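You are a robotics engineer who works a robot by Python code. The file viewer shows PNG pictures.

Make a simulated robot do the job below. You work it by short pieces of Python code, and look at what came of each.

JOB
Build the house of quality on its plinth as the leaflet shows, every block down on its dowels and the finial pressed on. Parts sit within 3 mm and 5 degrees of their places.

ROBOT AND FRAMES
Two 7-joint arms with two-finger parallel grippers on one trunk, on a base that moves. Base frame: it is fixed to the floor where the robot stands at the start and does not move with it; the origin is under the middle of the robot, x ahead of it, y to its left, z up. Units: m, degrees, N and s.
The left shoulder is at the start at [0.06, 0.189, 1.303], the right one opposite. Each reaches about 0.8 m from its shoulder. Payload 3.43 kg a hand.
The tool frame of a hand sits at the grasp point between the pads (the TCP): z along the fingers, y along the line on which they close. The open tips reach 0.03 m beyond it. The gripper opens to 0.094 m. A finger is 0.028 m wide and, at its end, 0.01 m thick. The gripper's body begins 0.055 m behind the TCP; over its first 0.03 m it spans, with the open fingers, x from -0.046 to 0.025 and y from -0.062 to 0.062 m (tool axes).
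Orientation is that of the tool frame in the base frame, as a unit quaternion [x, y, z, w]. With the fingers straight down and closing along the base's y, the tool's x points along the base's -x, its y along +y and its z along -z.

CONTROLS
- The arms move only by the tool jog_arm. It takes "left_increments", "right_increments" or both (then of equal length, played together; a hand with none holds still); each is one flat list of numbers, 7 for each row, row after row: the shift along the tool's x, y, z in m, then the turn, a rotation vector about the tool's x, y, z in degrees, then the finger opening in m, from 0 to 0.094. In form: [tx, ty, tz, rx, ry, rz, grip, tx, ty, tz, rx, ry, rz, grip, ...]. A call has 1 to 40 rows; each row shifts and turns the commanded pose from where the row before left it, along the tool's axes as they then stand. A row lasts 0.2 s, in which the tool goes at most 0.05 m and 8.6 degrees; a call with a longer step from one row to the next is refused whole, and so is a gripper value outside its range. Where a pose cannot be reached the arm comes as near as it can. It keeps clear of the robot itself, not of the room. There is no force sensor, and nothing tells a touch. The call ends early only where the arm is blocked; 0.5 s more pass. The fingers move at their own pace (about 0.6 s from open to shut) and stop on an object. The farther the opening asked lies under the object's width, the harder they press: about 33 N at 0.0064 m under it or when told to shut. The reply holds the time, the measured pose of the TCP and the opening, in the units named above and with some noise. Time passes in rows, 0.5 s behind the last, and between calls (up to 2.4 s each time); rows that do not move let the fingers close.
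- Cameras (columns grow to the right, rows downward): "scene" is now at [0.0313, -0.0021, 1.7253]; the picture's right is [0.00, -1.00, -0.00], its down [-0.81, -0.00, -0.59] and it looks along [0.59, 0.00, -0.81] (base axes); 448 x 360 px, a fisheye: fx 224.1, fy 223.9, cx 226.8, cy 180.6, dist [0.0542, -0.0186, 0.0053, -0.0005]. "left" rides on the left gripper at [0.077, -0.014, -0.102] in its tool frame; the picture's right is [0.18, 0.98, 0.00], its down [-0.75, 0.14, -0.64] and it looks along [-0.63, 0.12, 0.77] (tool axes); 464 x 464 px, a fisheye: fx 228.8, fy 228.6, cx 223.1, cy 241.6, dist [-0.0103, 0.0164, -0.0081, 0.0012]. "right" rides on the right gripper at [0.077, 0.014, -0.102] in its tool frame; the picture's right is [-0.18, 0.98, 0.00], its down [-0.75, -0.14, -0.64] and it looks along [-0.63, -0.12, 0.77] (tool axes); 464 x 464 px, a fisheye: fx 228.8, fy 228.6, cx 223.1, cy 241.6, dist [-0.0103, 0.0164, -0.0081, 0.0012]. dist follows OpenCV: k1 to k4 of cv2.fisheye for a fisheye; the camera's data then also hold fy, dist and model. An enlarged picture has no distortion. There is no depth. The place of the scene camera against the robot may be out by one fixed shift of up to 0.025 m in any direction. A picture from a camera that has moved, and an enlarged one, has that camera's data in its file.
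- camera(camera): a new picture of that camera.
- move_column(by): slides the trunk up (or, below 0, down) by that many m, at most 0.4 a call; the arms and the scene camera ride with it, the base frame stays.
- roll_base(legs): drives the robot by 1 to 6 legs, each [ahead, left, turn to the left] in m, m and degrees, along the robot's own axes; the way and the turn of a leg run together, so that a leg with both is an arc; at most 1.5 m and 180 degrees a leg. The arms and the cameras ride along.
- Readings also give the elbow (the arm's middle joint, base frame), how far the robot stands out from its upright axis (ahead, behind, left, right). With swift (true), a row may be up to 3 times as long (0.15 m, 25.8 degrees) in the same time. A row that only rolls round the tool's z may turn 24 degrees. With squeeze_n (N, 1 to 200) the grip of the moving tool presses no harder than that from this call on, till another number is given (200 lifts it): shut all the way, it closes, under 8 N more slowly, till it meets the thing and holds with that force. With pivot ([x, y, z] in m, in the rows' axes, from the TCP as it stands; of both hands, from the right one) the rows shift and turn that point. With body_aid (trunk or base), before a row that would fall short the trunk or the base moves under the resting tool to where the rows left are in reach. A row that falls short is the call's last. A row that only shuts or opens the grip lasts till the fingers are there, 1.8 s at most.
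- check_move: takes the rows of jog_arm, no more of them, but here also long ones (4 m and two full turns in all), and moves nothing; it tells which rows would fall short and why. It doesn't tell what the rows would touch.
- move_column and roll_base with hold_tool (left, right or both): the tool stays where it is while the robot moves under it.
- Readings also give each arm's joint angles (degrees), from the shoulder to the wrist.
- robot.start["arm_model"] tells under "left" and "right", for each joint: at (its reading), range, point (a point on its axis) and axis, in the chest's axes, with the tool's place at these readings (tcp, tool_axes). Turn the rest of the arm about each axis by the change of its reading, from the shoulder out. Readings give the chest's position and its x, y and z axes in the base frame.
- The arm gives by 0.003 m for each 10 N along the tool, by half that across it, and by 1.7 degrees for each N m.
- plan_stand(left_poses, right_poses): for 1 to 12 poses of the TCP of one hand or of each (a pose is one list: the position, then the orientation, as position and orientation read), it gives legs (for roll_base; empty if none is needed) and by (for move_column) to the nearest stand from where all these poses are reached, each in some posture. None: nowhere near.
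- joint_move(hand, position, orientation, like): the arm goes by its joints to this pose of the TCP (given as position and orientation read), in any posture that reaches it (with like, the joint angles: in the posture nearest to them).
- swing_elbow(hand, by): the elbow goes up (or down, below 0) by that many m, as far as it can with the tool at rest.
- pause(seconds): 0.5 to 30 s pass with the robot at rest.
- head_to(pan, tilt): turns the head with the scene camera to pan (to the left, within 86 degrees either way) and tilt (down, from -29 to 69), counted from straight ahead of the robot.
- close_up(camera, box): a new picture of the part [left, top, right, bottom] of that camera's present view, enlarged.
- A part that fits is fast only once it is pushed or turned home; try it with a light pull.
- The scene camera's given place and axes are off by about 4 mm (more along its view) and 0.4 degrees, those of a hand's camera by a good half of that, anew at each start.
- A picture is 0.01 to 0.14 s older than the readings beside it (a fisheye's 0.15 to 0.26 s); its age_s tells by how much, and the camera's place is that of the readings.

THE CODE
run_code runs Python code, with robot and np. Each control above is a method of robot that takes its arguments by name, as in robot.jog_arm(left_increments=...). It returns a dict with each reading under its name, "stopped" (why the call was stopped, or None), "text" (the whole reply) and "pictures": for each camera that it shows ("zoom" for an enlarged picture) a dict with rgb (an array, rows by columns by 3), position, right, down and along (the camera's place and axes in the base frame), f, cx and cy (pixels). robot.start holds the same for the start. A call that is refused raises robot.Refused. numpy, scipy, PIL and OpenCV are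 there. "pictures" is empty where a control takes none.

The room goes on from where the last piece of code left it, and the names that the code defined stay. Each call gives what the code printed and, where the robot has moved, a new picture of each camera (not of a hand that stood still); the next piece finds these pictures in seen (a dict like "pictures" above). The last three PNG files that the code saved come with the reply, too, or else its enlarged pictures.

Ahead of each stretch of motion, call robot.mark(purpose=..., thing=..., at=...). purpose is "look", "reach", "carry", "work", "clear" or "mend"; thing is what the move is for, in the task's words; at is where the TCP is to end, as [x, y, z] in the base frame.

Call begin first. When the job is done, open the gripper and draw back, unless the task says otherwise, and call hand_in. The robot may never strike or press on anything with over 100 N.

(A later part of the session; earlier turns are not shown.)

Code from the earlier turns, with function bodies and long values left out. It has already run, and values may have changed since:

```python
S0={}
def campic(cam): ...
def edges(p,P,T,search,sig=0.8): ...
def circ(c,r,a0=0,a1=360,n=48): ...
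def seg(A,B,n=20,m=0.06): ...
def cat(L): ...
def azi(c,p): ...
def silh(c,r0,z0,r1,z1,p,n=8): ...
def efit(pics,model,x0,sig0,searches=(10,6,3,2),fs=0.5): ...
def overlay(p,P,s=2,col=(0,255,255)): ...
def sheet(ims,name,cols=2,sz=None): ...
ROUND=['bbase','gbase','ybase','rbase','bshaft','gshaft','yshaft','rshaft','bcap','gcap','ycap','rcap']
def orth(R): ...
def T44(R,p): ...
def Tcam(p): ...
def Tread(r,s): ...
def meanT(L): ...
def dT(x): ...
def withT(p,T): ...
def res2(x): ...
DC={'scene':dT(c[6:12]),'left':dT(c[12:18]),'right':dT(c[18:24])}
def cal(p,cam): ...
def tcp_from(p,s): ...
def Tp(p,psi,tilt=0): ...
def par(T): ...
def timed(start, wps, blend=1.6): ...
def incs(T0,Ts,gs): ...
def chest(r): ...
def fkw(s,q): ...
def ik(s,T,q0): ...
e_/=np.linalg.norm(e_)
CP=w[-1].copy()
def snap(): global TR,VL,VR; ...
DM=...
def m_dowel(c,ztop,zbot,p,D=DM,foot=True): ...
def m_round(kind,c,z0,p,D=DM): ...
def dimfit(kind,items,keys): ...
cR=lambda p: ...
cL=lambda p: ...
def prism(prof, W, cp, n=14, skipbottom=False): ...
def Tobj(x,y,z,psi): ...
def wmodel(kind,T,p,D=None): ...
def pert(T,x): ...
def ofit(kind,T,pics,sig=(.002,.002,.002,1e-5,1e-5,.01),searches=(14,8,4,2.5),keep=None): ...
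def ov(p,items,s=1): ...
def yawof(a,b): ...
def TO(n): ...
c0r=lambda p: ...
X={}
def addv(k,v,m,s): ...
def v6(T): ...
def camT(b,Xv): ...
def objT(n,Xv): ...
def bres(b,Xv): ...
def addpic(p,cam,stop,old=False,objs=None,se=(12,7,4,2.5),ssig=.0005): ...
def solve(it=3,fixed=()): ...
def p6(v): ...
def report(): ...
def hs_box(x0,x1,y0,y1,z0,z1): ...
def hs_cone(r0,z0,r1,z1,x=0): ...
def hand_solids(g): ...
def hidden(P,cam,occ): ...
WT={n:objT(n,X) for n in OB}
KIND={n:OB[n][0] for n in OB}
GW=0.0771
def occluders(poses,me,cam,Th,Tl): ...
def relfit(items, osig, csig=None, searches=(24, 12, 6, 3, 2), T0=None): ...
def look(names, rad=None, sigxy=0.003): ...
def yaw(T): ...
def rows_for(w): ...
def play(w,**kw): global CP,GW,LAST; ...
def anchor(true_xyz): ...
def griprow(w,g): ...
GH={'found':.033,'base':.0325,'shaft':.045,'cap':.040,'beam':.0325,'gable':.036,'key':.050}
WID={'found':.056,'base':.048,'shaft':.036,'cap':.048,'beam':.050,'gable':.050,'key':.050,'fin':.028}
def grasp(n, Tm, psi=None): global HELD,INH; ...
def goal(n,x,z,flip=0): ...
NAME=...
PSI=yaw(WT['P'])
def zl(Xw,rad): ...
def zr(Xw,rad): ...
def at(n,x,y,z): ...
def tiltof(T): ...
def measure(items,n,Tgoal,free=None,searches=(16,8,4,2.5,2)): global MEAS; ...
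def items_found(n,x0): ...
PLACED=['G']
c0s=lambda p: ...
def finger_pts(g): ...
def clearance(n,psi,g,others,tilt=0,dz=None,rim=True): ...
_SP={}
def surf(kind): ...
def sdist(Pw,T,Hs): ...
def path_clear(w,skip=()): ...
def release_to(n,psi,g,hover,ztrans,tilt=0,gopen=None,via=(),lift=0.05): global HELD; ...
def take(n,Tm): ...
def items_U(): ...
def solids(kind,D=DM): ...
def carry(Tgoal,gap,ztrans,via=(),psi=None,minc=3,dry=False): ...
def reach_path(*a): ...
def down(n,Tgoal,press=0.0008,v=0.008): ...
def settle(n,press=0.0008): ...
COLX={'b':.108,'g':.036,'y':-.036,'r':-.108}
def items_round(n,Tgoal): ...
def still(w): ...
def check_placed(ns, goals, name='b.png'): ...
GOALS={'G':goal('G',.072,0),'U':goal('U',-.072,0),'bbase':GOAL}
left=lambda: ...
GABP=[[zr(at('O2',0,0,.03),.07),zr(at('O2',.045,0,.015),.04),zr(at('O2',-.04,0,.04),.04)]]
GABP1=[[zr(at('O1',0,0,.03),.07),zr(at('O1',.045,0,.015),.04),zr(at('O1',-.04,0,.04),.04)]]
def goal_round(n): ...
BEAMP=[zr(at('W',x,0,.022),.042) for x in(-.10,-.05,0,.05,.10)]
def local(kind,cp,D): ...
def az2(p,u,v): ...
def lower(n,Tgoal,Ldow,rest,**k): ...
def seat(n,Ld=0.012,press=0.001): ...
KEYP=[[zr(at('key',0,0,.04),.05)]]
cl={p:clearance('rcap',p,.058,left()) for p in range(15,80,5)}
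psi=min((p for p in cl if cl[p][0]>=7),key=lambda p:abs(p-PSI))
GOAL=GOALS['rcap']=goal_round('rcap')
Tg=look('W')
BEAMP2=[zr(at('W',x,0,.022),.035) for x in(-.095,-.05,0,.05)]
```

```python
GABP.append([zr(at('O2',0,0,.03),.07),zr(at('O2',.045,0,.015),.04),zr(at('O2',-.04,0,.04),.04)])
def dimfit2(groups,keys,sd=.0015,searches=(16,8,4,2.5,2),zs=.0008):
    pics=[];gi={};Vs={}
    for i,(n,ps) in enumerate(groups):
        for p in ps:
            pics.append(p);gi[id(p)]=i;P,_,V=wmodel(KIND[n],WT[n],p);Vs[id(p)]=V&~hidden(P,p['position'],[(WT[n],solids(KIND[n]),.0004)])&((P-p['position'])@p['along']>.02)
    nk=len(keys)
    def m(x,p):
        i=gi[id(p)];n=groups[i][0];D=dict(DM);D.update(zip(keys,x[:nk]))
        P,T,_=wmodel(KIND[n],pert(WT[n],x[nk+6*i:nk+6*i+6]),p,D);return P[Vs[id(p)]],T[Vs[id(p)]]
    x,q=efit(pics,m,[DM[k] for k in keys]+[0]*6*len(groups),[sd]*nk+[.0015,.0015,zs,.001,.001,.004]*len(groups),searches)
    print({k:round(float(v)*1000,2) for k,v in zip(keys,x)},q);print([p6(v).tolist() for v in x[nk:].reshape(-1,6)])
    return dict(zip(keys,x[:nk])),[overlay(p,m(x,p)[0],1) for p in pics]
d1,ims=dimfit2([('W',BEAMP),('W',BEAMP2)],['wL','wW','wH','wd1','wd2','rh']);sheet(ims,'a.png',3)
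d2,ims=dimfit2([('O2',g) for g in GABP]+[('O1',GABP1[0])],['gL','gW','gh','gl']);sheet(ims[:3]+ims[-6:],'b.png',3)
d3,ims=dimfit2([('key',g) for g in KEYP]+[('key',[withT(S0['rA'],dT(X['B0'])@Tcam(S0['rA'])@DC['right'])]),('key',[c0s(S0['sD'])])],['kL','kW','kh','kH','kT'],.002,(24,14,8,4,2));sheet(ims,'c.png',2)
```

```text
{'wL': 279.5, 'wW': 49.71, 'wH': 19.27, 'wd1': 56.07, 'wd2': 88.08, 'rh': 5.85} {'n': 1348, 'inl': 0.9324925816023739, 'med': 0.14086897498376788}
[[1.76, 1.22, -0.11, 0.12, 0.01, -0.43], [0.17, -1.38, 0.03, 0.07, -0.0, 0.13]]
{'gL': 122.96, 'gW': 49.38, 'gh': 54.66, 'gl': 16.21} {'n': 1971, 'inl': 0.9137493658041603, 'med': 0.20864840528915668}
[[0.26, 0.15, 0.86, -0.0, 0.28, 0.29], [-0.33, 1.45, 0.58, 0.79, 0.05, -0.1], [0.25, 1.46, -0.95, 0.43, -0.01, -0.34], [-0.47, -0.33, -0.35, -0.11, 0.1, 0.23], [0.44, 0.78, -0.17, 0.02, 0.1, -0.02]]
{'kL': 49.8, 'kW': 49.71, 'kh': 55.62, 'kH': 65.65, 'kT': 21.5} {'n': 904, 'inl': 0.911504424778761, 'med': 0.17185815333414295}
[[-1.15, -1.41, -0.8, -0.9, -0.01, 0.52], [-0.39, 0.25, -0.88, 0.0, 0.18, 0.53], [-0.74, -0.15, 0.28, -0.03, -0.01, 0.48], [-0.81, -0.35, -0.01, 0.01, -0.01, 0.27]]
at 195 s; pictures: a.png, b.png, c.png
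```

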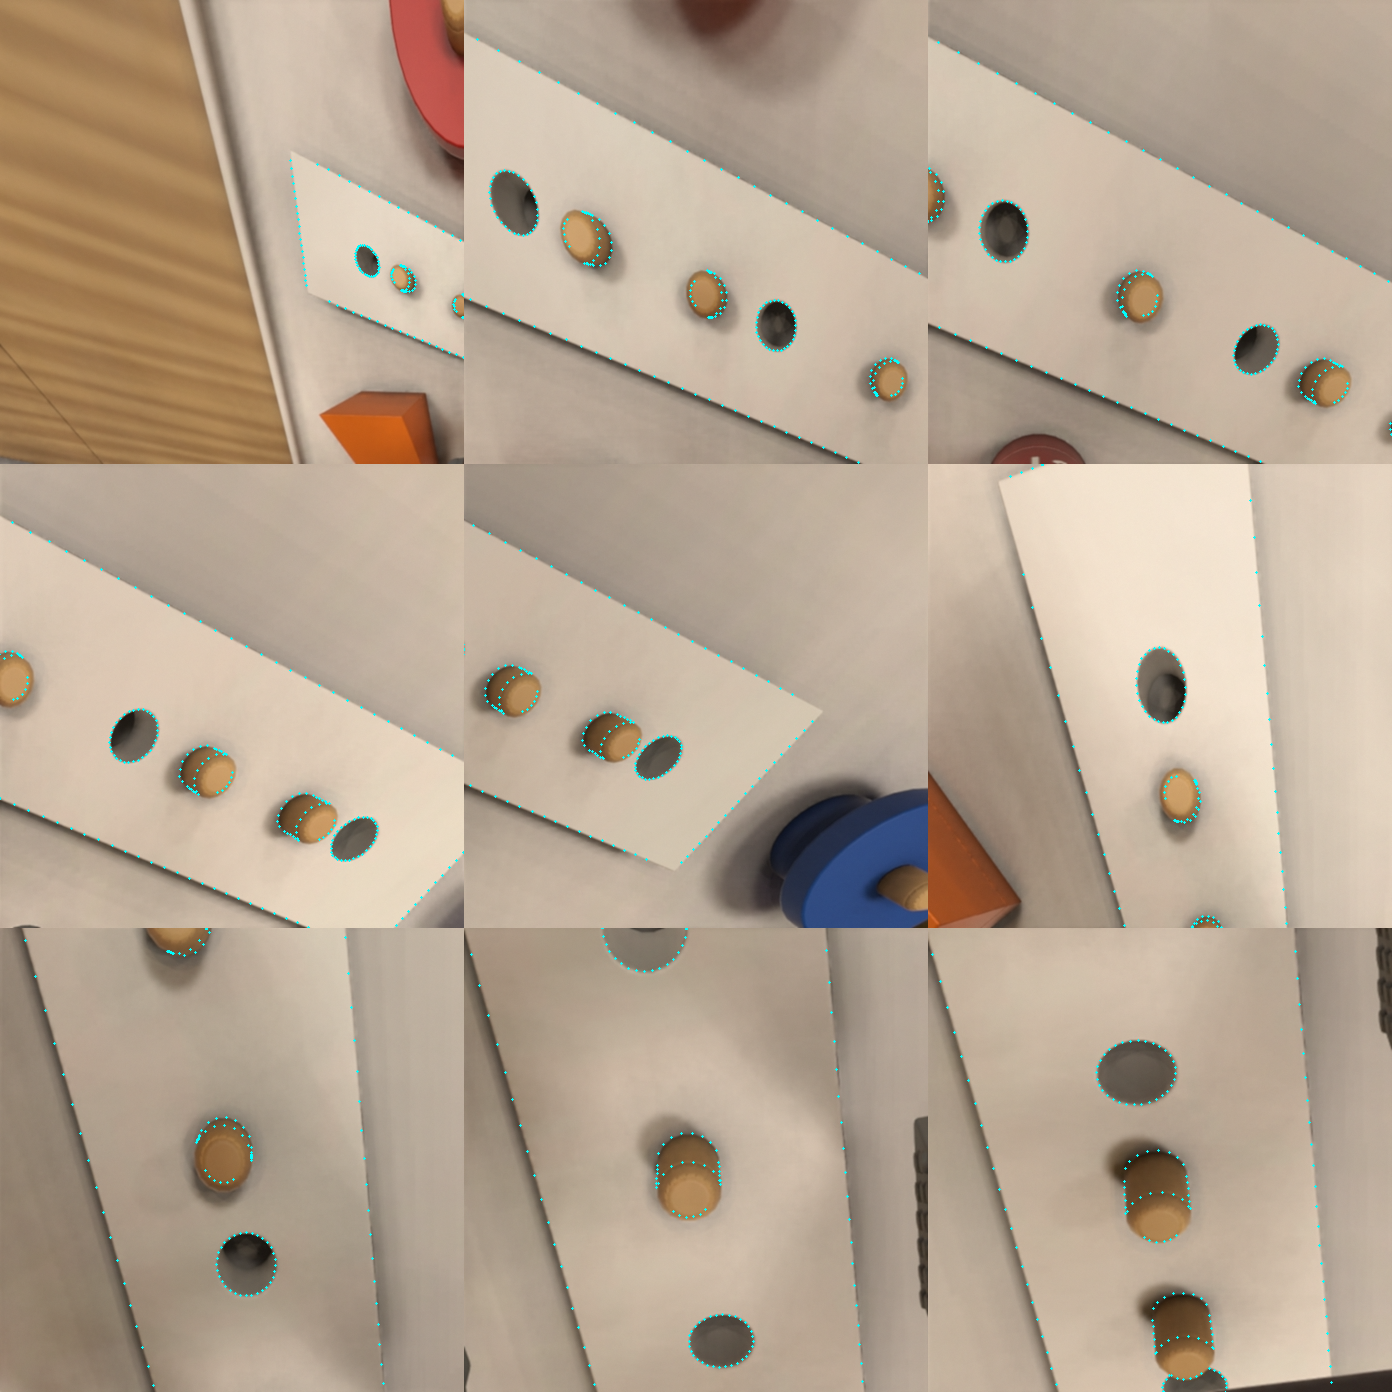

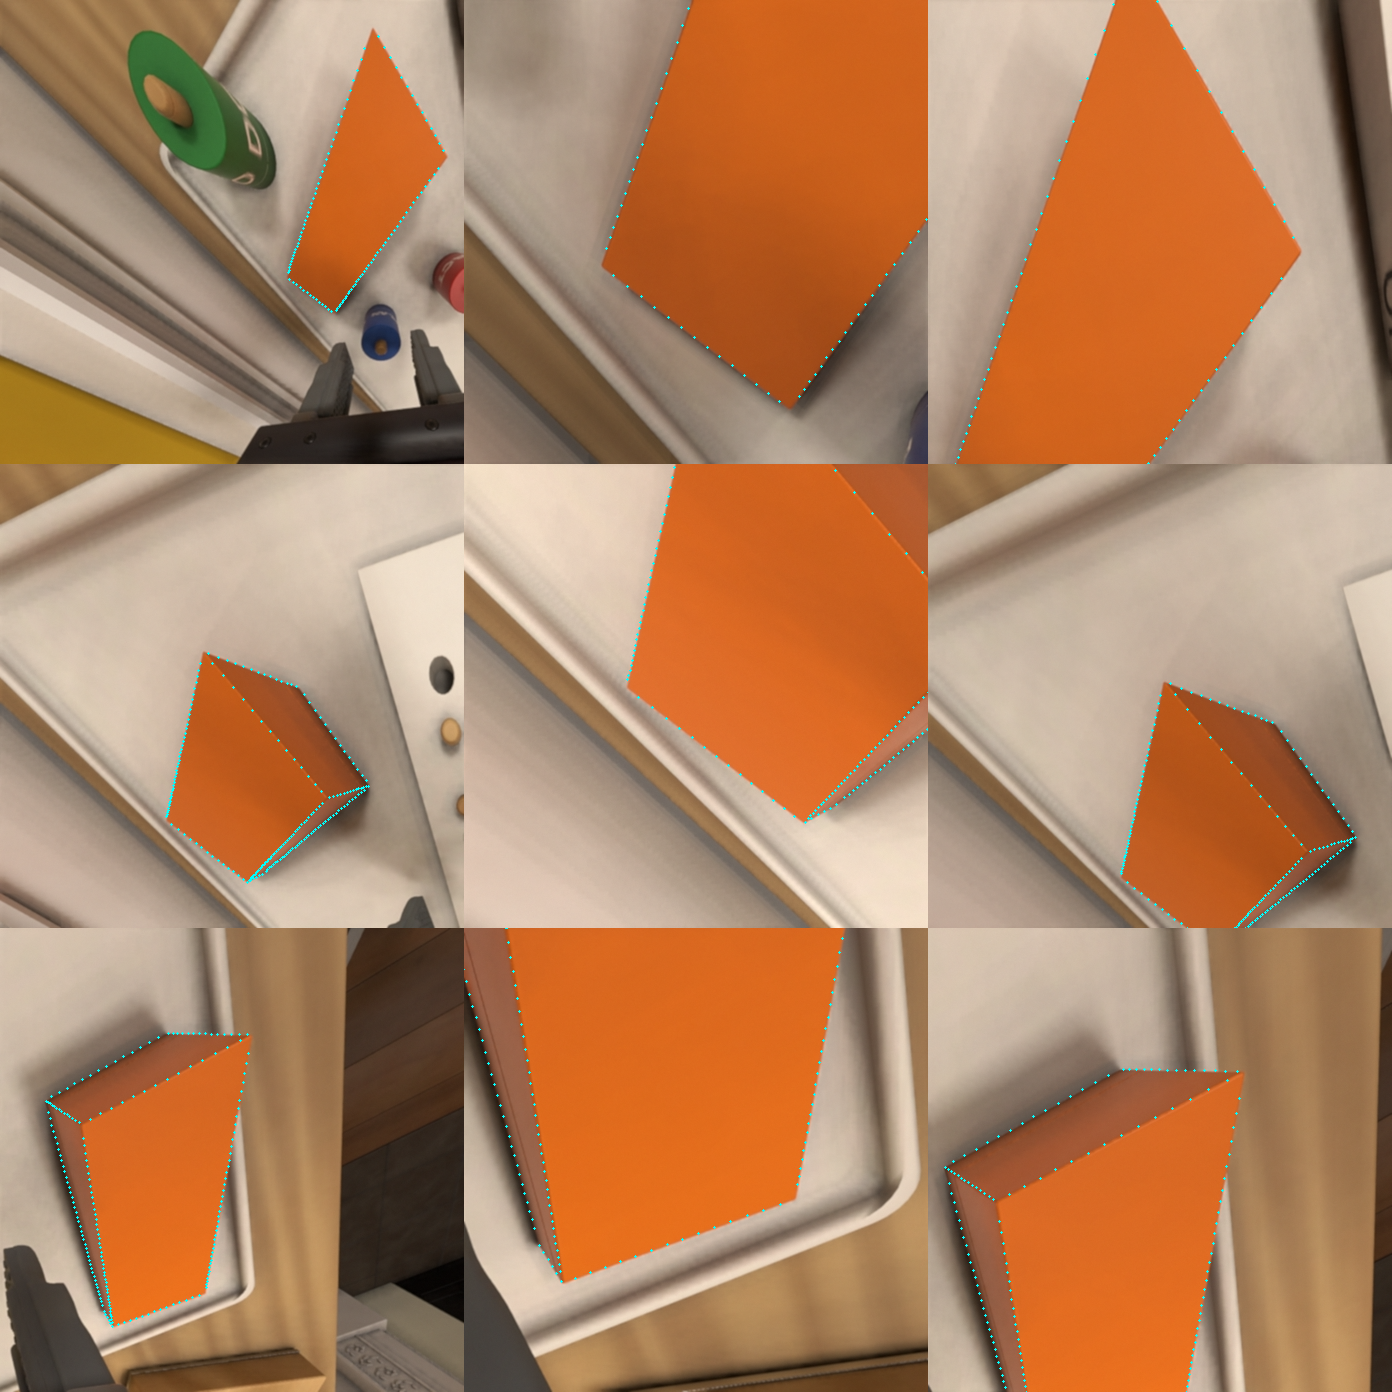

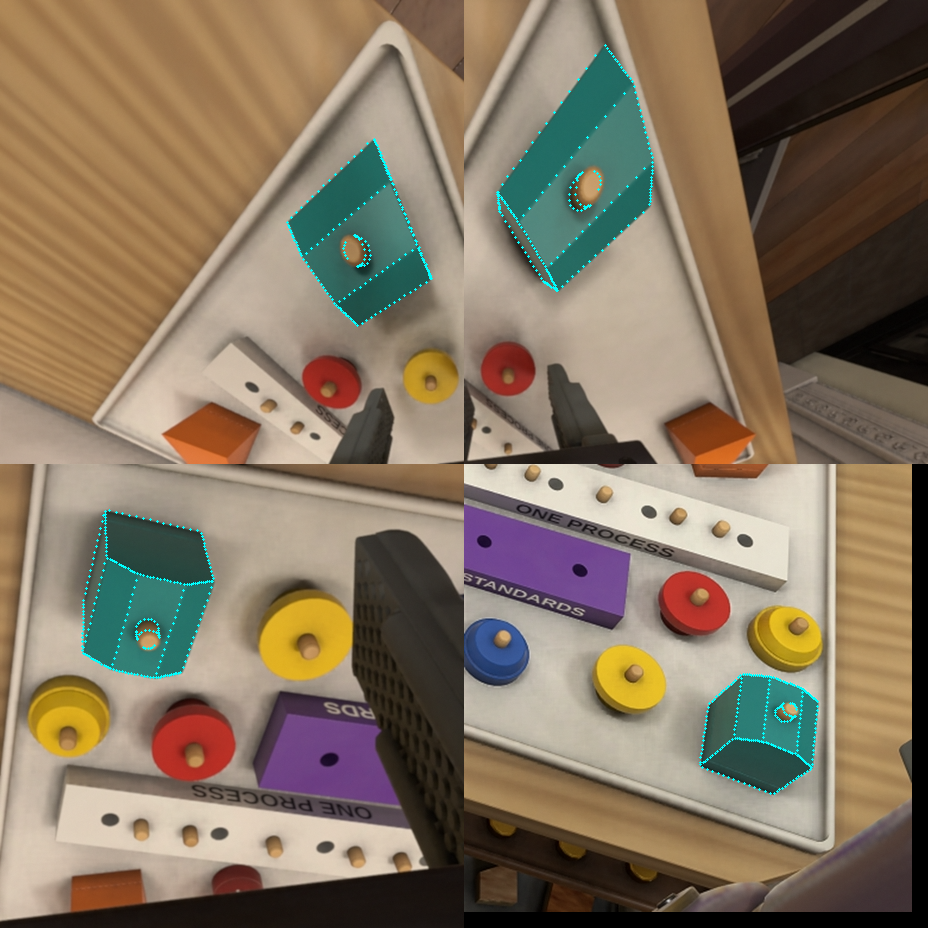

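```python
DM.update(wL=.2797,wW=.0498,wH=.0197,wd1=.056,wd2=.088,gL=.1235,gW=.0496,gh=.0551,gl=.0161,kL=.0498,kW=.0498,kh=.0557,kH=.0657,kT=.0215);DM['rh']=.00585;_SP.clear()
Tg=look('W')
caps=np.array([WT[c+'cap'][:3,3] for c in 'bgyr']);rel=(caps-WT['P'][:3,3])@WT['P'][:3,:3]-[[COLX[c],0,0] for c in 'bgyr'];print(rel*1000)
GOAL=GOALS['W']=WT['P']@Tobj(rel[:,0].mean(),rel[:,1].mean(),rel[:,2].mean()+.030,0)
take('W',Tg)
carry(GOAL,0.012+0.010,1.03)
def items_W(x=None):
    st=[o for o in PLACED if o!='W'];it=[]
    for c in 'bgyr': it.append((zl(at(c+'cap',0,0,.036)+[(0.012 if c=='b' else -0.012 if c=='r' else 0)*e_[i] for i in range(3)],.042),'left',['W',c+'cap',c+'shaft']))
    for x in(-.075,-.035,.0,.04): it.append((zr(at('W',x,0,.02),.036),'right',['W']+(['U'] if x<-.02 else [])))
    return it
P=measure(items_W(),'W',GOAL)
```

```text
W r/W:277/290 r/W:115/122 r/W:128/134 shift [ 0.15 -1.33 -0.45] yaw 69.55
[[  0.8583   0.5509 104.0355]
 [ -0.6789  -0.0553 103.9569]
 [ -0.3938  -0.4337 103.9001]
 [  0.5449  -0.0645 103.9532]]
t 196.5 rows 5 stopped None cmd [ 0.5369 -0.4366  0.8379 69.2128  0.    ] read-cmd mm [ 1.8 -0.2 -0.9] deg [0.42 0.07 0.09] grip 0.0497 chest z 1.3051
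clear [(9.8, 'bcap', 20.0), (9.9, 'gcap', 20.0), (9.9, 'rcap', 20.0), (10.0, 'ycap', 20.0)]
t 201.3 rows 22 stopped None cmd [ 0.5663  0.0622  1.0178 49.5381  0.    ] read-cmd mm [-1.4  0.6  2.3] deg [ 0.26 -0.17  0.46] grip 0.0497 chest z 1.3046
l/W:65/69 l/bcap:104/120 l/bshaft:31/35 l/W:38/43 l/gcap:110/118 l/gshaft:31/34 l/W:62/64 l/ycap:95/116 l/yshaft:31/37 l/W:56/59 l/rcap:109/121 l/rshaft:36/40 r/W:129/143 r/W:102/108 r/W:99/100 r/W:61/62
cam corr {'left': [-1.34, 1.04, 0.07, -0.03, -0.07, 0.05], 'right': [2.29, 2.09, 0.6, 0.03, 0.01, 0.01]}
W minus goal (along,front,up) mm [ 0.42  3.4  24.66] dyaw 0.17 tilt [ 0.25 -0.63]
true tcp - cmd [-1.81  2.84  2.27] in hand [ 0.46 -0.03 32.11] expected [ 0.   0.  32.5]
at 201 s; pictures: scene, right, a.png
```

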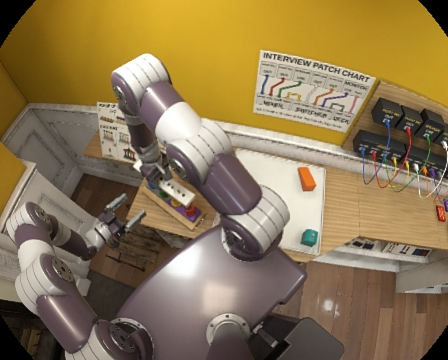

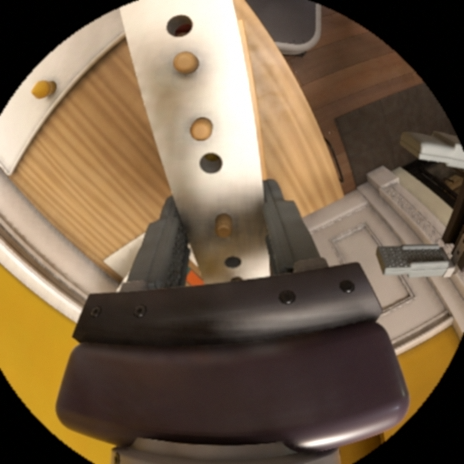

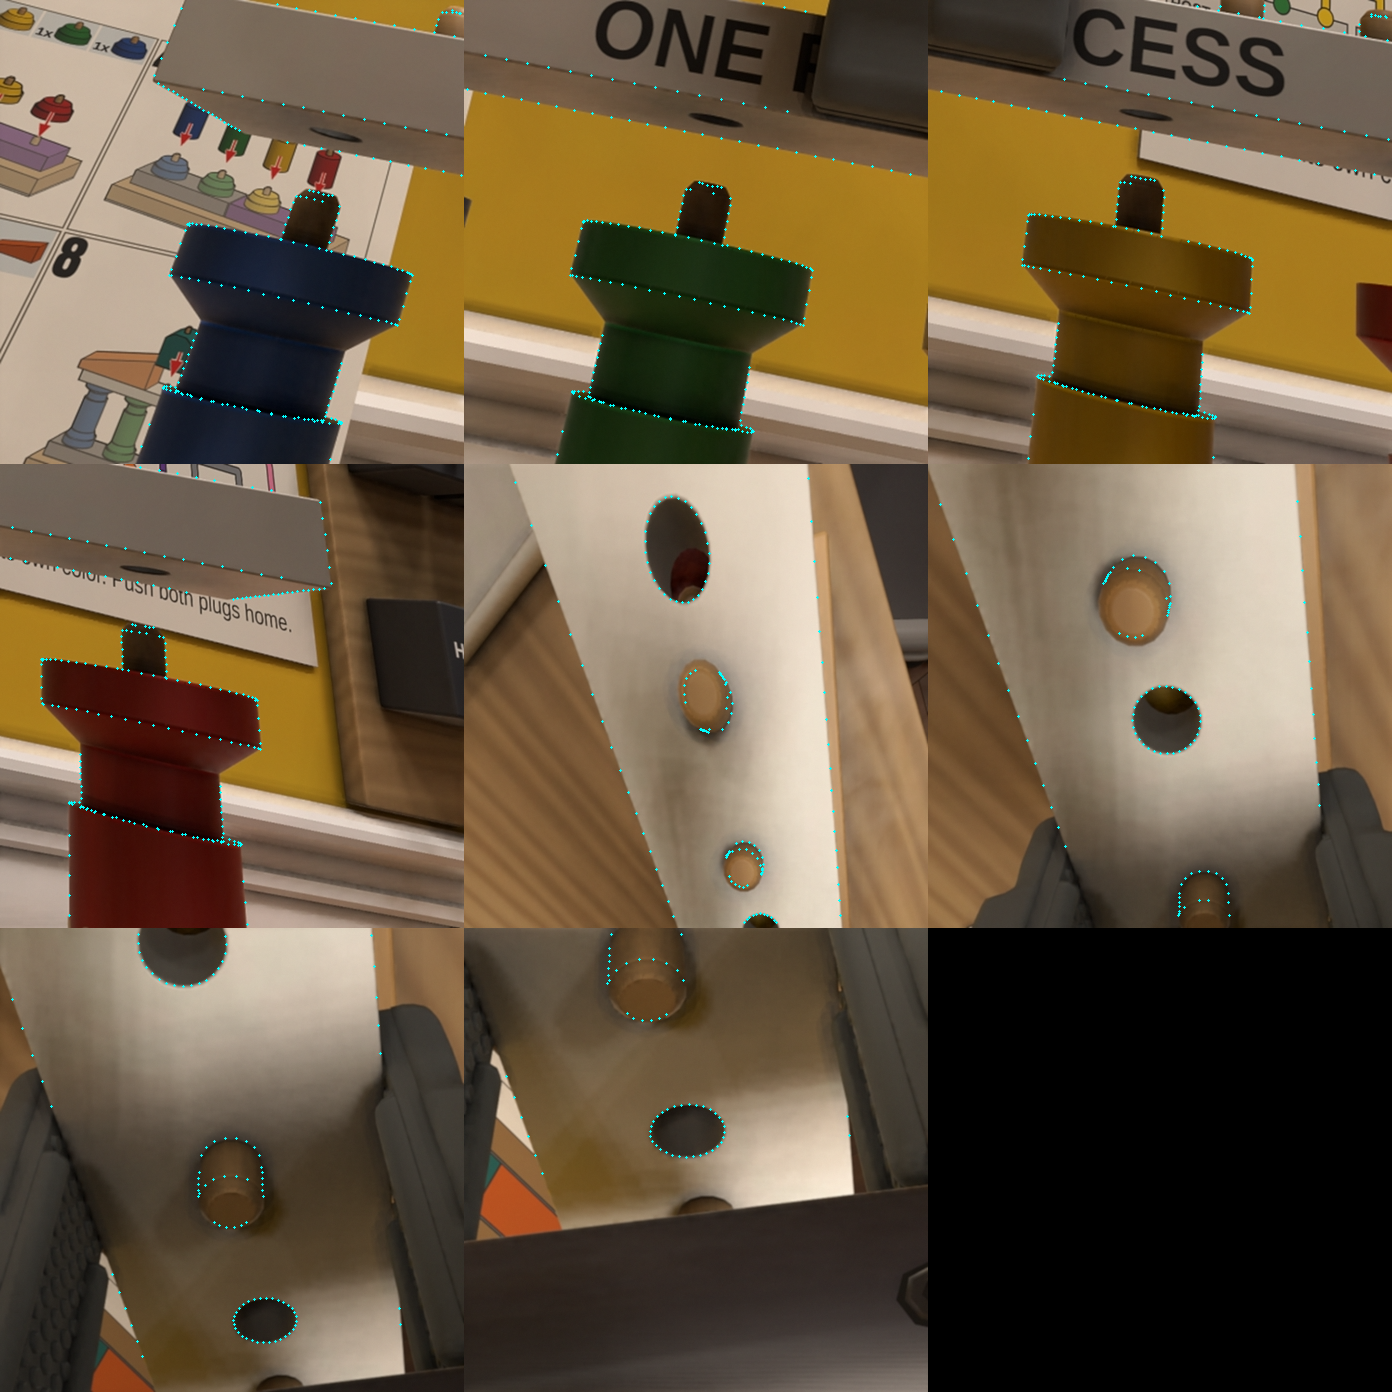

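```python
_local2=local
DM.update(gh1=-.032,gh2=0.0,rhg=.0056)
def local(kind,cp,D):
    P,T,V=_local2(kind,cp,D)
    xs={'beam':[k*D['pitch'] for k in(1.5,.5,-.5,-1.5)],'gable':[D['gh1'],D['gh2']],'key':[0.]}.get(kind)
    if xs:
        P2,T2=cat([circ([x,0,0],D['rh'] if kind=='beam' else D['rhg'],0,360,28) for x in xs])
        return np.vstack([P,P2]),np.vstack([T,T2]),np.r_[V,np.full(len(P2),cp[2]<-0.01)]
    return P,T,V
WT['W']=P['W'];P=measure(items_W(),'W',GOAL)
lower('W',GOAL,0.012,0.0155)
P=measure(items_W(),'W',GOAL)
```

```text
l/W:80/97 l/bcap:103/120 l/bshaft:31/35 l/W:69/78 l/gcap:110/118 l/gshaft:31/34 l/W:79/99 l/ycap:93/118 l/yshaft:31/37 l/W:77/88 l/rcap:109/122 l/rshaft:36/40 r/W:73/99 r/W:61/80 r/W:39/54 r/W:25/35
cam corr {'left': [-1.33, 1.05, 0.19, -0.02, -0.05, 0.05], 'right': [1.42, 1.17, 0.66, 0.01, -0.02, 0.02]}
W minus goal (along,front,up) mm [ 0.45  3.21 24.48] dyaw 0.16 tilt [ 0.23 -0.24]
true tcp - cmd [-2.62  1.89  2.34] in hand [-0.81 -0.21 32.36] expected [ 0.   0.  32.5]
t 202.5 rows 6 stopped None cmd [ 0.5656  0.062   1.0112 49.3818  0.    ] read-cmd mm [ 1.3 -1.  -2.8] deg [ 0.42 -0.17  0.46] grip 0.0497 chest z 1.3046
l/W:85/98 l/bcap:98/119 l/bshaft:30/35 l/W:95/115 l/gcap:107/117 l/gshaft:29/33 l/W:101/121 l/ycap:82/114 l/yshaft:29/37 l/W:104/116 l/rcap:111/119 l/rshaft:37/39 r/W:136/148 r/W:106/108 r/W:96/96 r/W:57/62
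cam corr {'left': [-1.19, 1.0, 0.18, -0.01, -0.05, 0.05], 'right': [0.83, 0.9, -0.14, -0.03, 0.0, -0.0]}
W minus goal (along,front,up) mm [-0.88 -0.44 14.47] dyaw 0.14 tilt [ 0.21 -0.2 ]
true tcp - cmd [ 0.86 -0.3  -1.22] in hand [ 0.46 -0.18 32.17] expected [ 0.   0.  32.5]
at 203 s; pictures: scene, right, a.png
```

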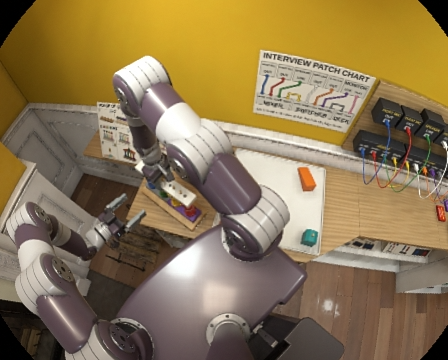

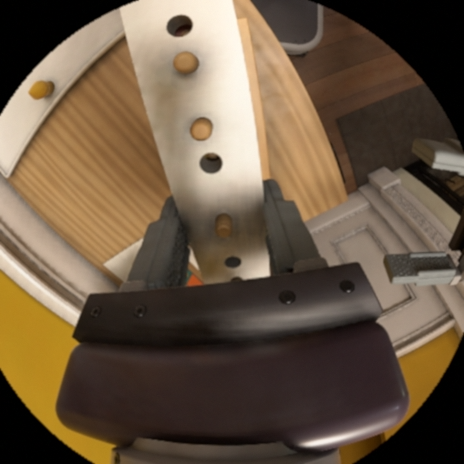

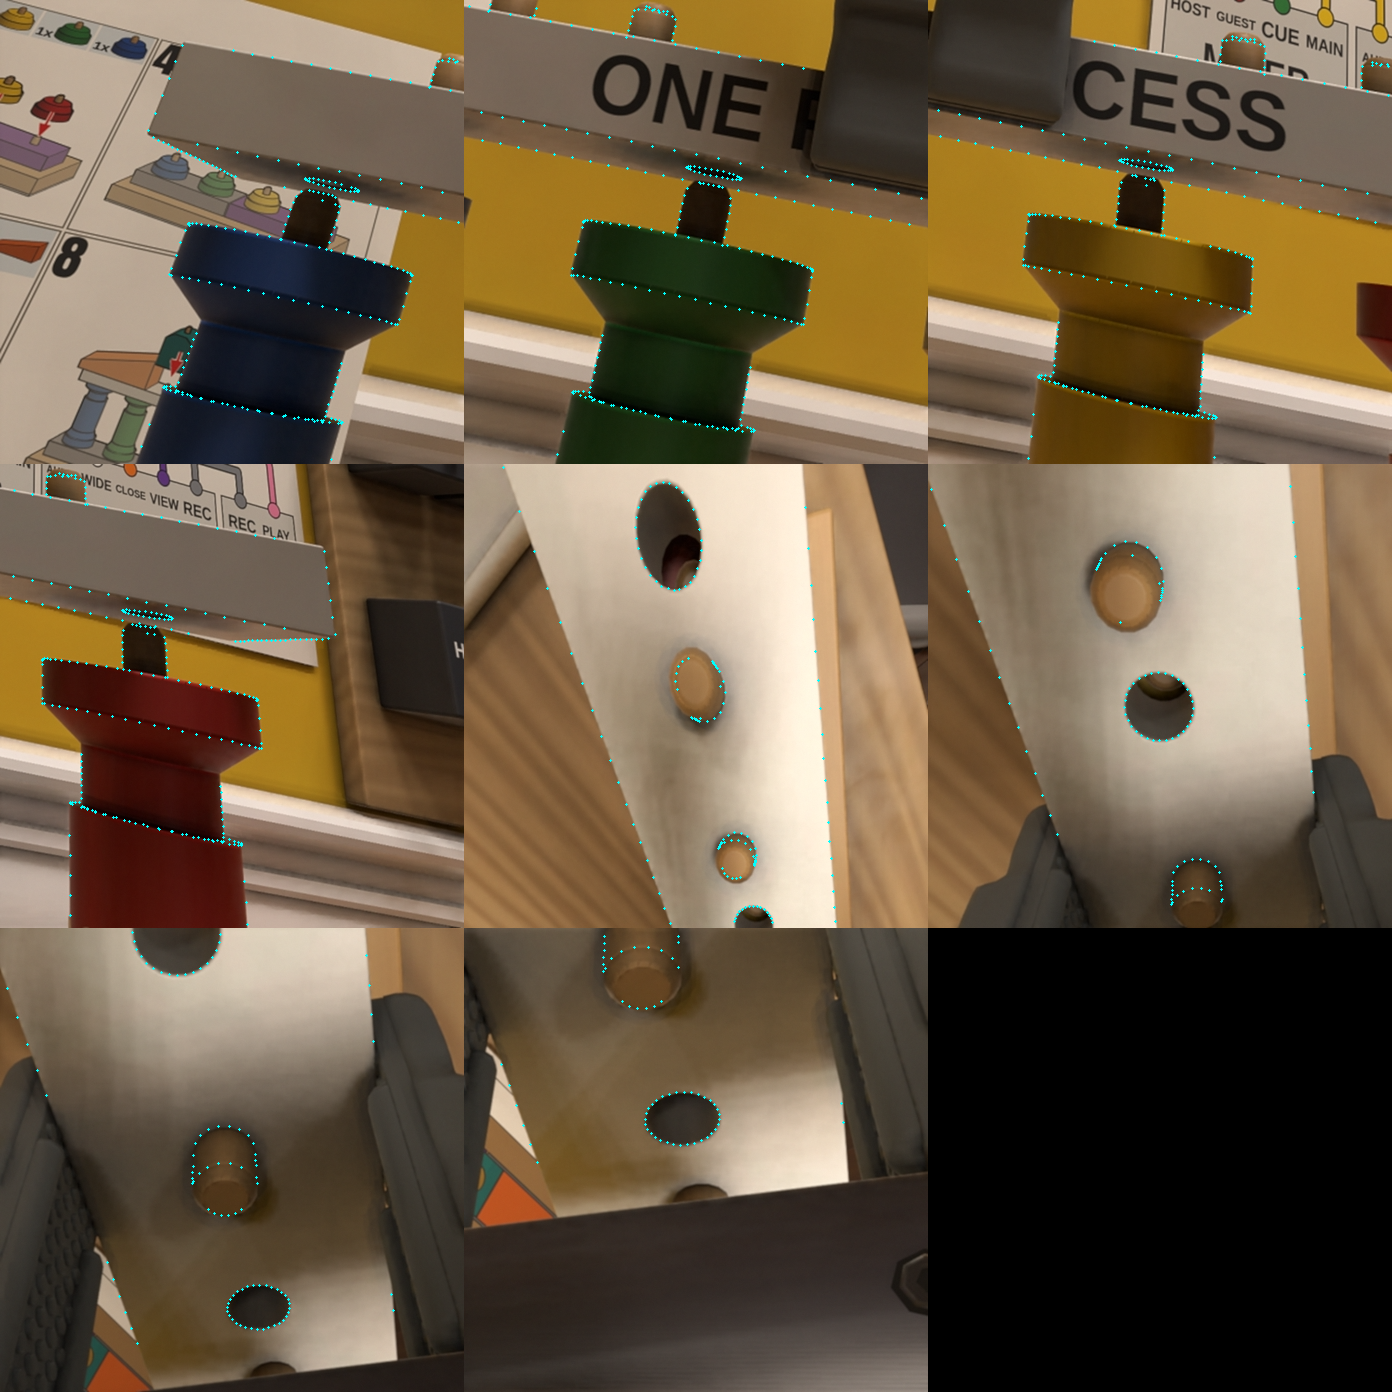

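```python
lower('W',GOAL,0.012,-0.0012,fixyaw=False,v=0.004)
P=measure(items_W(),'W',GOAL,{c+'cap':[.0006,.0006,.0003,.005,.005,1e-7] for c in 'bgyr'})
```

```text
t 204.1 rows 7 stopped None cmd [ 0.5666  0.0626  0.9943 49.3818  0.    ] read-cmd mm [0.5 0.2 0.7] deg [0.52 0.05 0.1 ] grip 0.0497 chest z 1.3047
l/W:51/68 l/bcap:86/97 l/bshaft:33/35 l/W:62/81 l/gcap:82/96 l/gshaft:31/34 l/W:73/88 l/ycap:77/90 l/yshaft:30/37 l/W:84/98 l/rcap:91/98 l/rshaft:36/39 r/W:130/143 r/W:99/112 r/W:94/103 r/W:58/67
cam corr {'left': [-1.3, 0.98, 0.51, 0.01, -0.04, -0.02], 'right': [0.3, 0.56, 1.04, -0.12, 0.02, 0.02]}
bcap moved [-0.52  0.27 -0.01] dyaw 0.0 tilt [ 0.07 -0.29]
gcap moved [0.38 0.08 0.11] dyaw 0.0 tilt [ 0.01 -0.24]
ycap moved [0.06 0.16 0.2 ] dyaw 0.0 tilt [-0.06 -0.23]
rcap moved [0.04 0.3  0.04] dyaw 0.0 tilt [-0.11 -0.25]
W minus goal (along,front,up) mm [ 0.23 -0.12  0.83] dyaw 0.13 tilt [0.13 1.07]
true tcp - cmd [-0.13  0.47  2.06] in hand [ 0.46 -0.54 32.2 ] expected [ 0.   0.  32.5]
at 204 s; pictures: scene, right, a.png
```

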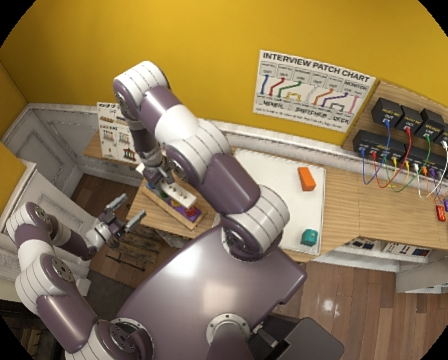

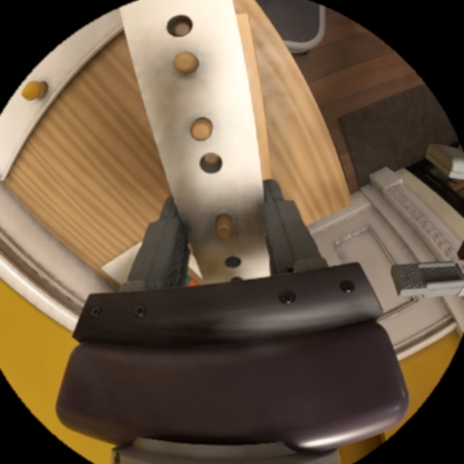

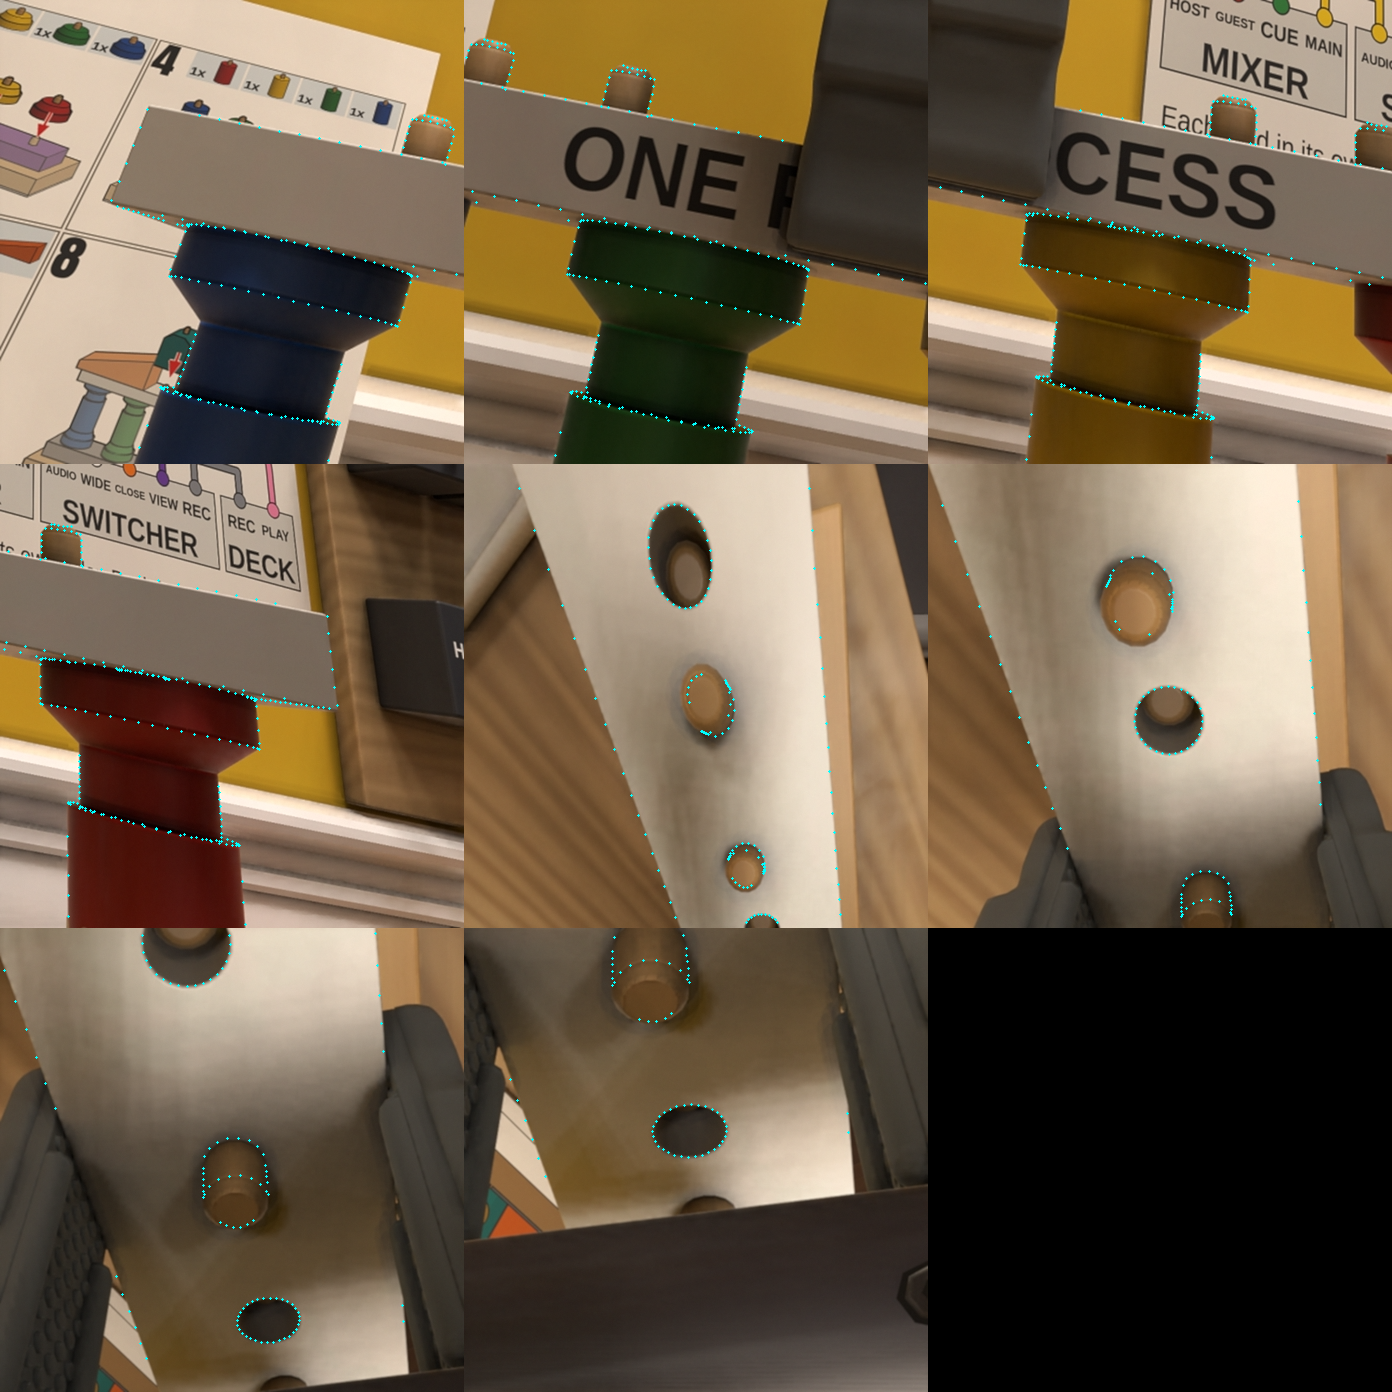

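```python
for c in 'bgyr': WT[c+'cap']=Tobj(*MEAS['P'][c+'cap'][:3,3],0)
settle('W',0.0015);WT['W'][2,3]=GOAL[2,3]+0.0002
NAME['O2']='left orange gable block';NAME['O1']='right orange gable block'
GH['gable']=0.043;GX={'gable':-0.014}
def gp(n): return (WT[n]@[GX.get(KIND[n],0),0,GH[KIND[n]],1])[:3]
def reach_path(n,psi,g,hover,ztrans,tilt,via,lift):
    E=np.r_[gp(n)+[0,0,hover],psi,tilt,g]
    a=CP.copy();a[2]+=lift*0.6;b=CP.copy();b[2]+=lift;zt=max(ztrans,E[2]+0.012)
    c=E.copy();c[2]=zt;c0=b+0.2*(c-b);c0[2]=max(zt,b[2]+0.005);c[:2]=c0[:2]+0.93*(c[:2]-c0[:2])
    if len(via): c0[:2]=b[:2]+0.4*(np.array(via[0][:2])-b[:2])
    wps=[(a,0.025),(b,0.04),(c0,0.042)]+[(np.r_[v[:2],c0[2:]+(c[2:]-c0[2:])*(i+1)/(len(via)+1)],0.042) for i,v in enumerate(via)]+[(c,0.042),(E,0.025)]
    return still(timed(CP,wps,2.0)),E
def grasp(n,Tm,close=None):
    global HELD,INH
    k=KIND[n];anchor(TR[:3,3]-(Tm[:3,3]-WT[n][:3,3]))
    dpsi=0 if n in ROUND+['fin'] else ((yaw(Tm)-par(TR)[3]+90)%180-90)
    Tn=Tobj(*WT[n][:3,3],yaw(Tm)-par(TR)[3]+CP[3]);WT[n]=Tn
    g=np.r_[gp(n),CP[3]+dpsi,CP[4],CP[5]]
    up=g.copy();up[2]+=0.6*(CP[2]-g[2]);lo=g.copy();lo[2]+=0.012
    w=timed(CP,[(up,0.025),(lo,0.025),(g,0.012)],1.4);assert path_clear(w)>1.5
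    r=play(griprow(w,WID[k]-0.010))
    assert abs(GW-WID[k]+0.001)<0.0045,'grip width'
    HELD=n;INH=np.linalg.inv(Tp(CP[:3],CP[3],CP[4]))@Tn
def take(n,Tm):
    robot.mark(purpose='reach',thing=NAME[n],at=[float(x) for x in gp(n)]);grasp(n,Tm)
def check_top(ns,goals,name='b.png',xs=(.115,.04,-.04,-.115),z=.15):
    its=[];st=[o for o in PLACED if o not in('G','U') and KIND[o]!='base']
    for x in xs:
        c=at('P',x,0,z);its.append((zl(c,.05),'left',[o for o in st if o=='W' or np.linalg.norm(WT[o][:2,3]-c[:2])<(.11 if KIND[o]=='gable' else .06)]))
    P,C,info,ims=relfit(its,{n:[.001,.001,.002,.006,.003,1e-7 if n in ROUND+['fin'] else .005] for n in ns},{'left':[.0015]*3+[.001]*3},(14,7,4,2.5,2))
    sheet(ims,name,2)
    for n,g in zip(ns,goals):
        print('placed',n,((P[n][:3,3]-g[:3,3])@WT['P'][:3,:3]*1000).round(2),'tilt',tiltof(P[n]),'dyaw',round((yaw(P[n])-yaw(g)+180)%360-180,2) if n not in ROUND+['fin'] else '')
        WT[n]=Tobj(*P[n][:3,3],yaw(P[n]))
    print(info)
release_to('O2',yaw(WT['O2']),0.066,0.05,1.01,lift=0.05)
check_top(['W'],[goal('',0,.134)])
Tg=look('O2')
```

```text
clear [(7.6, 'W', 0.0), (11.6, 'gcap', 0.0), (11.6, 'ycap', 0.0), (17.7, 'O2', 23.0)]
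t 204.6 rows 1 stopped None cmd [ 0.5665  0.063   0.9948 49.3818  0.    ] read-cmd mm [ 0.4 -2.1 -1. ] deg [0.52 0.05 0.1 ] grip 0.0665 chest z 1.3046
t 209.8 rows 25 stopped None cmd [ 0.6155 -0.5547  0.8984 -1.6934  0.    ] read-cmd mm [ 2.9  0.3 -2.6] deg [ 0.43 -0.23  0.23] grip 0.0665 chest z 1.3036
placed W [0.38 0.42 0.19] tilt [ 0.04 -0.29] dyaw 0.1
l/bshaft:30/34 l/bcap:88/94 l/W:69/85 l/gshaft:29/32 l/gcap:91/98 l/W:109/124 l/yshaft:29/34 l/ycap:79/95 l/W:96/126 l/rshaft:32/36 l/rcap:91/98 l/W:60/85
O2 r/O2:154/154 shift [0.12 1.78 1.08] yaw -1.49
at 210 s; pictures: scene, right, b.png, a.png
```

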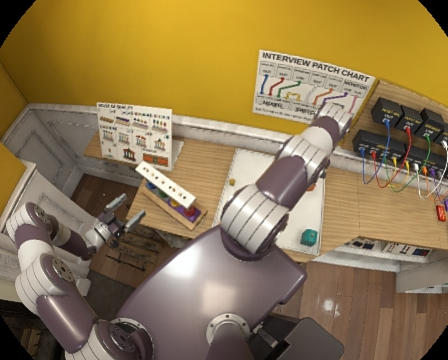

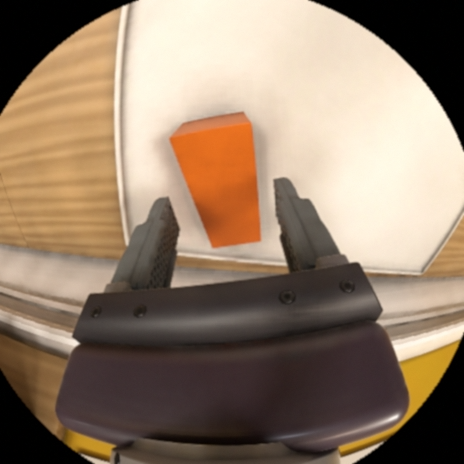

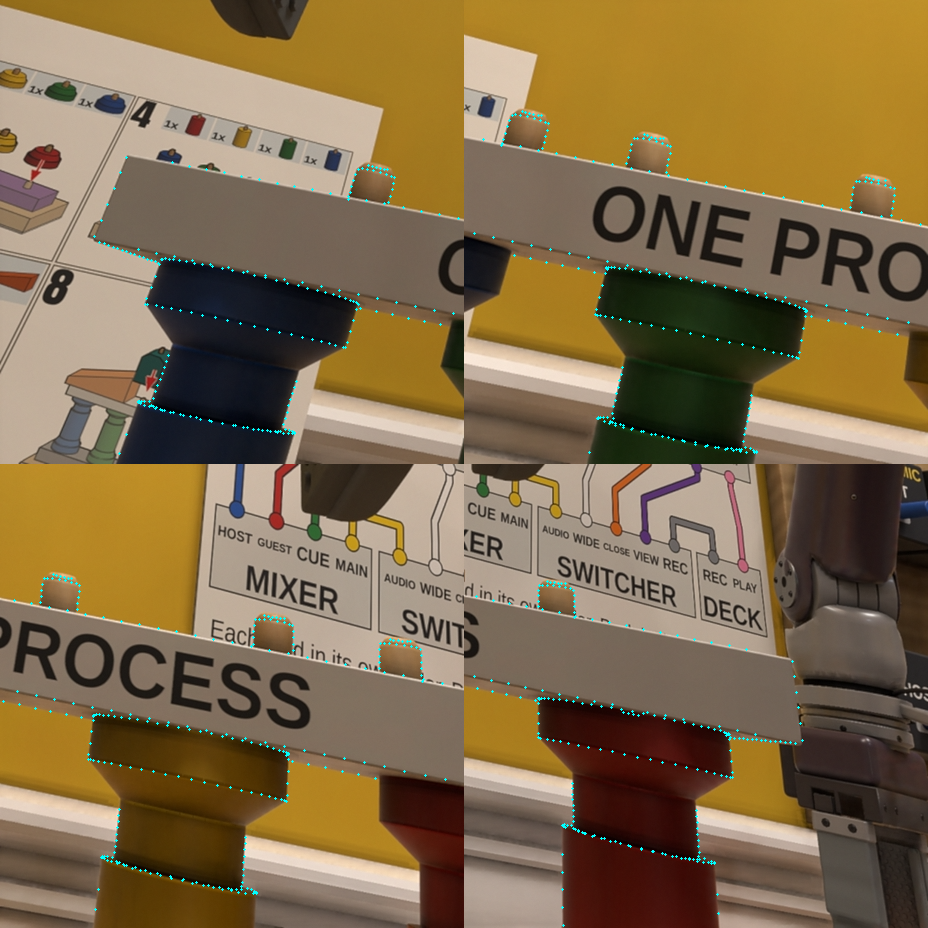

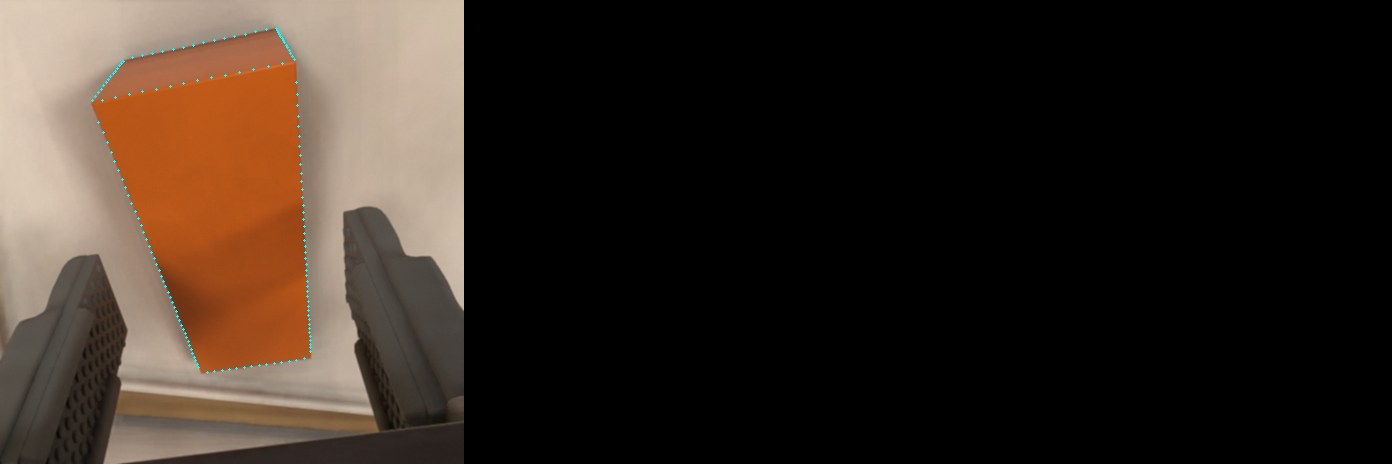

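```python
take('O2',Tg)
GOAL=GOALS['O2']=WT['W']@Tobj(0.088,0,0.020,0)
carry(GOAL,0.012+0.009,1.06)
def items_gable(n):
    s=1 if n=='O2' else -1;oth=[o for o in PLACED if o!=n and o in('W','O1','O2','key')];cc='bg' if s>0 else 'ry'
    it=[(zl(at('W',s*.072,0,.034),.034),'left',[n]+oth),(zl(at('W',s*.122,0,.02),.044),'left',[n,cc[0]+'cap']+oth),(zl(at('W',s*.028,0,.04),.05),'left',[n,cc[1]+'cap']+oth),(zl(at('W',-s*.07,0,.01),.05),'left',oth+[('y' if s>0 else 'g')+'cap'])]
    if s>0: it+=[(zr(at(n,-.02,0,.04),.05),'right',[n]),(zr(at('W',-.005,0,.025),.036),'right',[n,'W'])]
    else: it+=[(zr(at(n,.035,0,.02),.042),'right',[n,'W']),(zr(at(n,-.015,0,.04),.04),'right',[n])]
    return it
its=items_gable('O2');P=measure(its,'O2',GOAL)
overlay(its[0][0],None,2).rotate(180).save('b.png')
```

```text
clear [(7.9, 'O2', 1.3), (153.2, 'key', 3.0)]
t 211.5 rows 5 stopped None cmd [ 0.6155 -0.5546  0.8484 -1.9806  0.    ] read-cmd mm [ 0.7 -0.5  0.1] deg [ 0.15 -0.35  0.11] grip 0.0535 chest z 1.3037
clear [(9.1, 'W', 24.0), (29.0, 'gcap', 24.0), (29.1, 'bcap', 24.0), (41.2, 'ycap', 24.0)]
t 216.8 rows 26 stopped None cmd [ 0.6141  0.1191  1.0475 49.5381  0.    ] read-cmd mm [-2.4 -0.5  0.7] deg [ 0.26 -0.06  0.15] grip 0.0535 chest z 1.3037
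l/O2:106/112 l/W:45/55 l/O2:87/94 l/bcap:69/75 l/W:51/63 l/O2:117/121 l/gcap:52/53 l/W:69/89 l/W:76/104 l/ycap:62/80 r/O2:104/108 r/O2:22/22 r/W:90/104
cam corr {'left': [-1.31, 1.07, 0.27, -0.03, -0.1, 0.02], 'right': [0.84, 1.52, 1.22, -0.01, -0.02, -0.06]}
O2 minus goal (along,front,up) mm [-0.99  2.85 22.72] dyaw 0.92 tilt [-0.21 -0.02]
true tcp - cmd [-2.87  0.52  2.65] in hand [-14.53   0.05  43.91] expected [-14.   0.  43.]
at 217 s; pictures: scene, right, a.png, b.png
```

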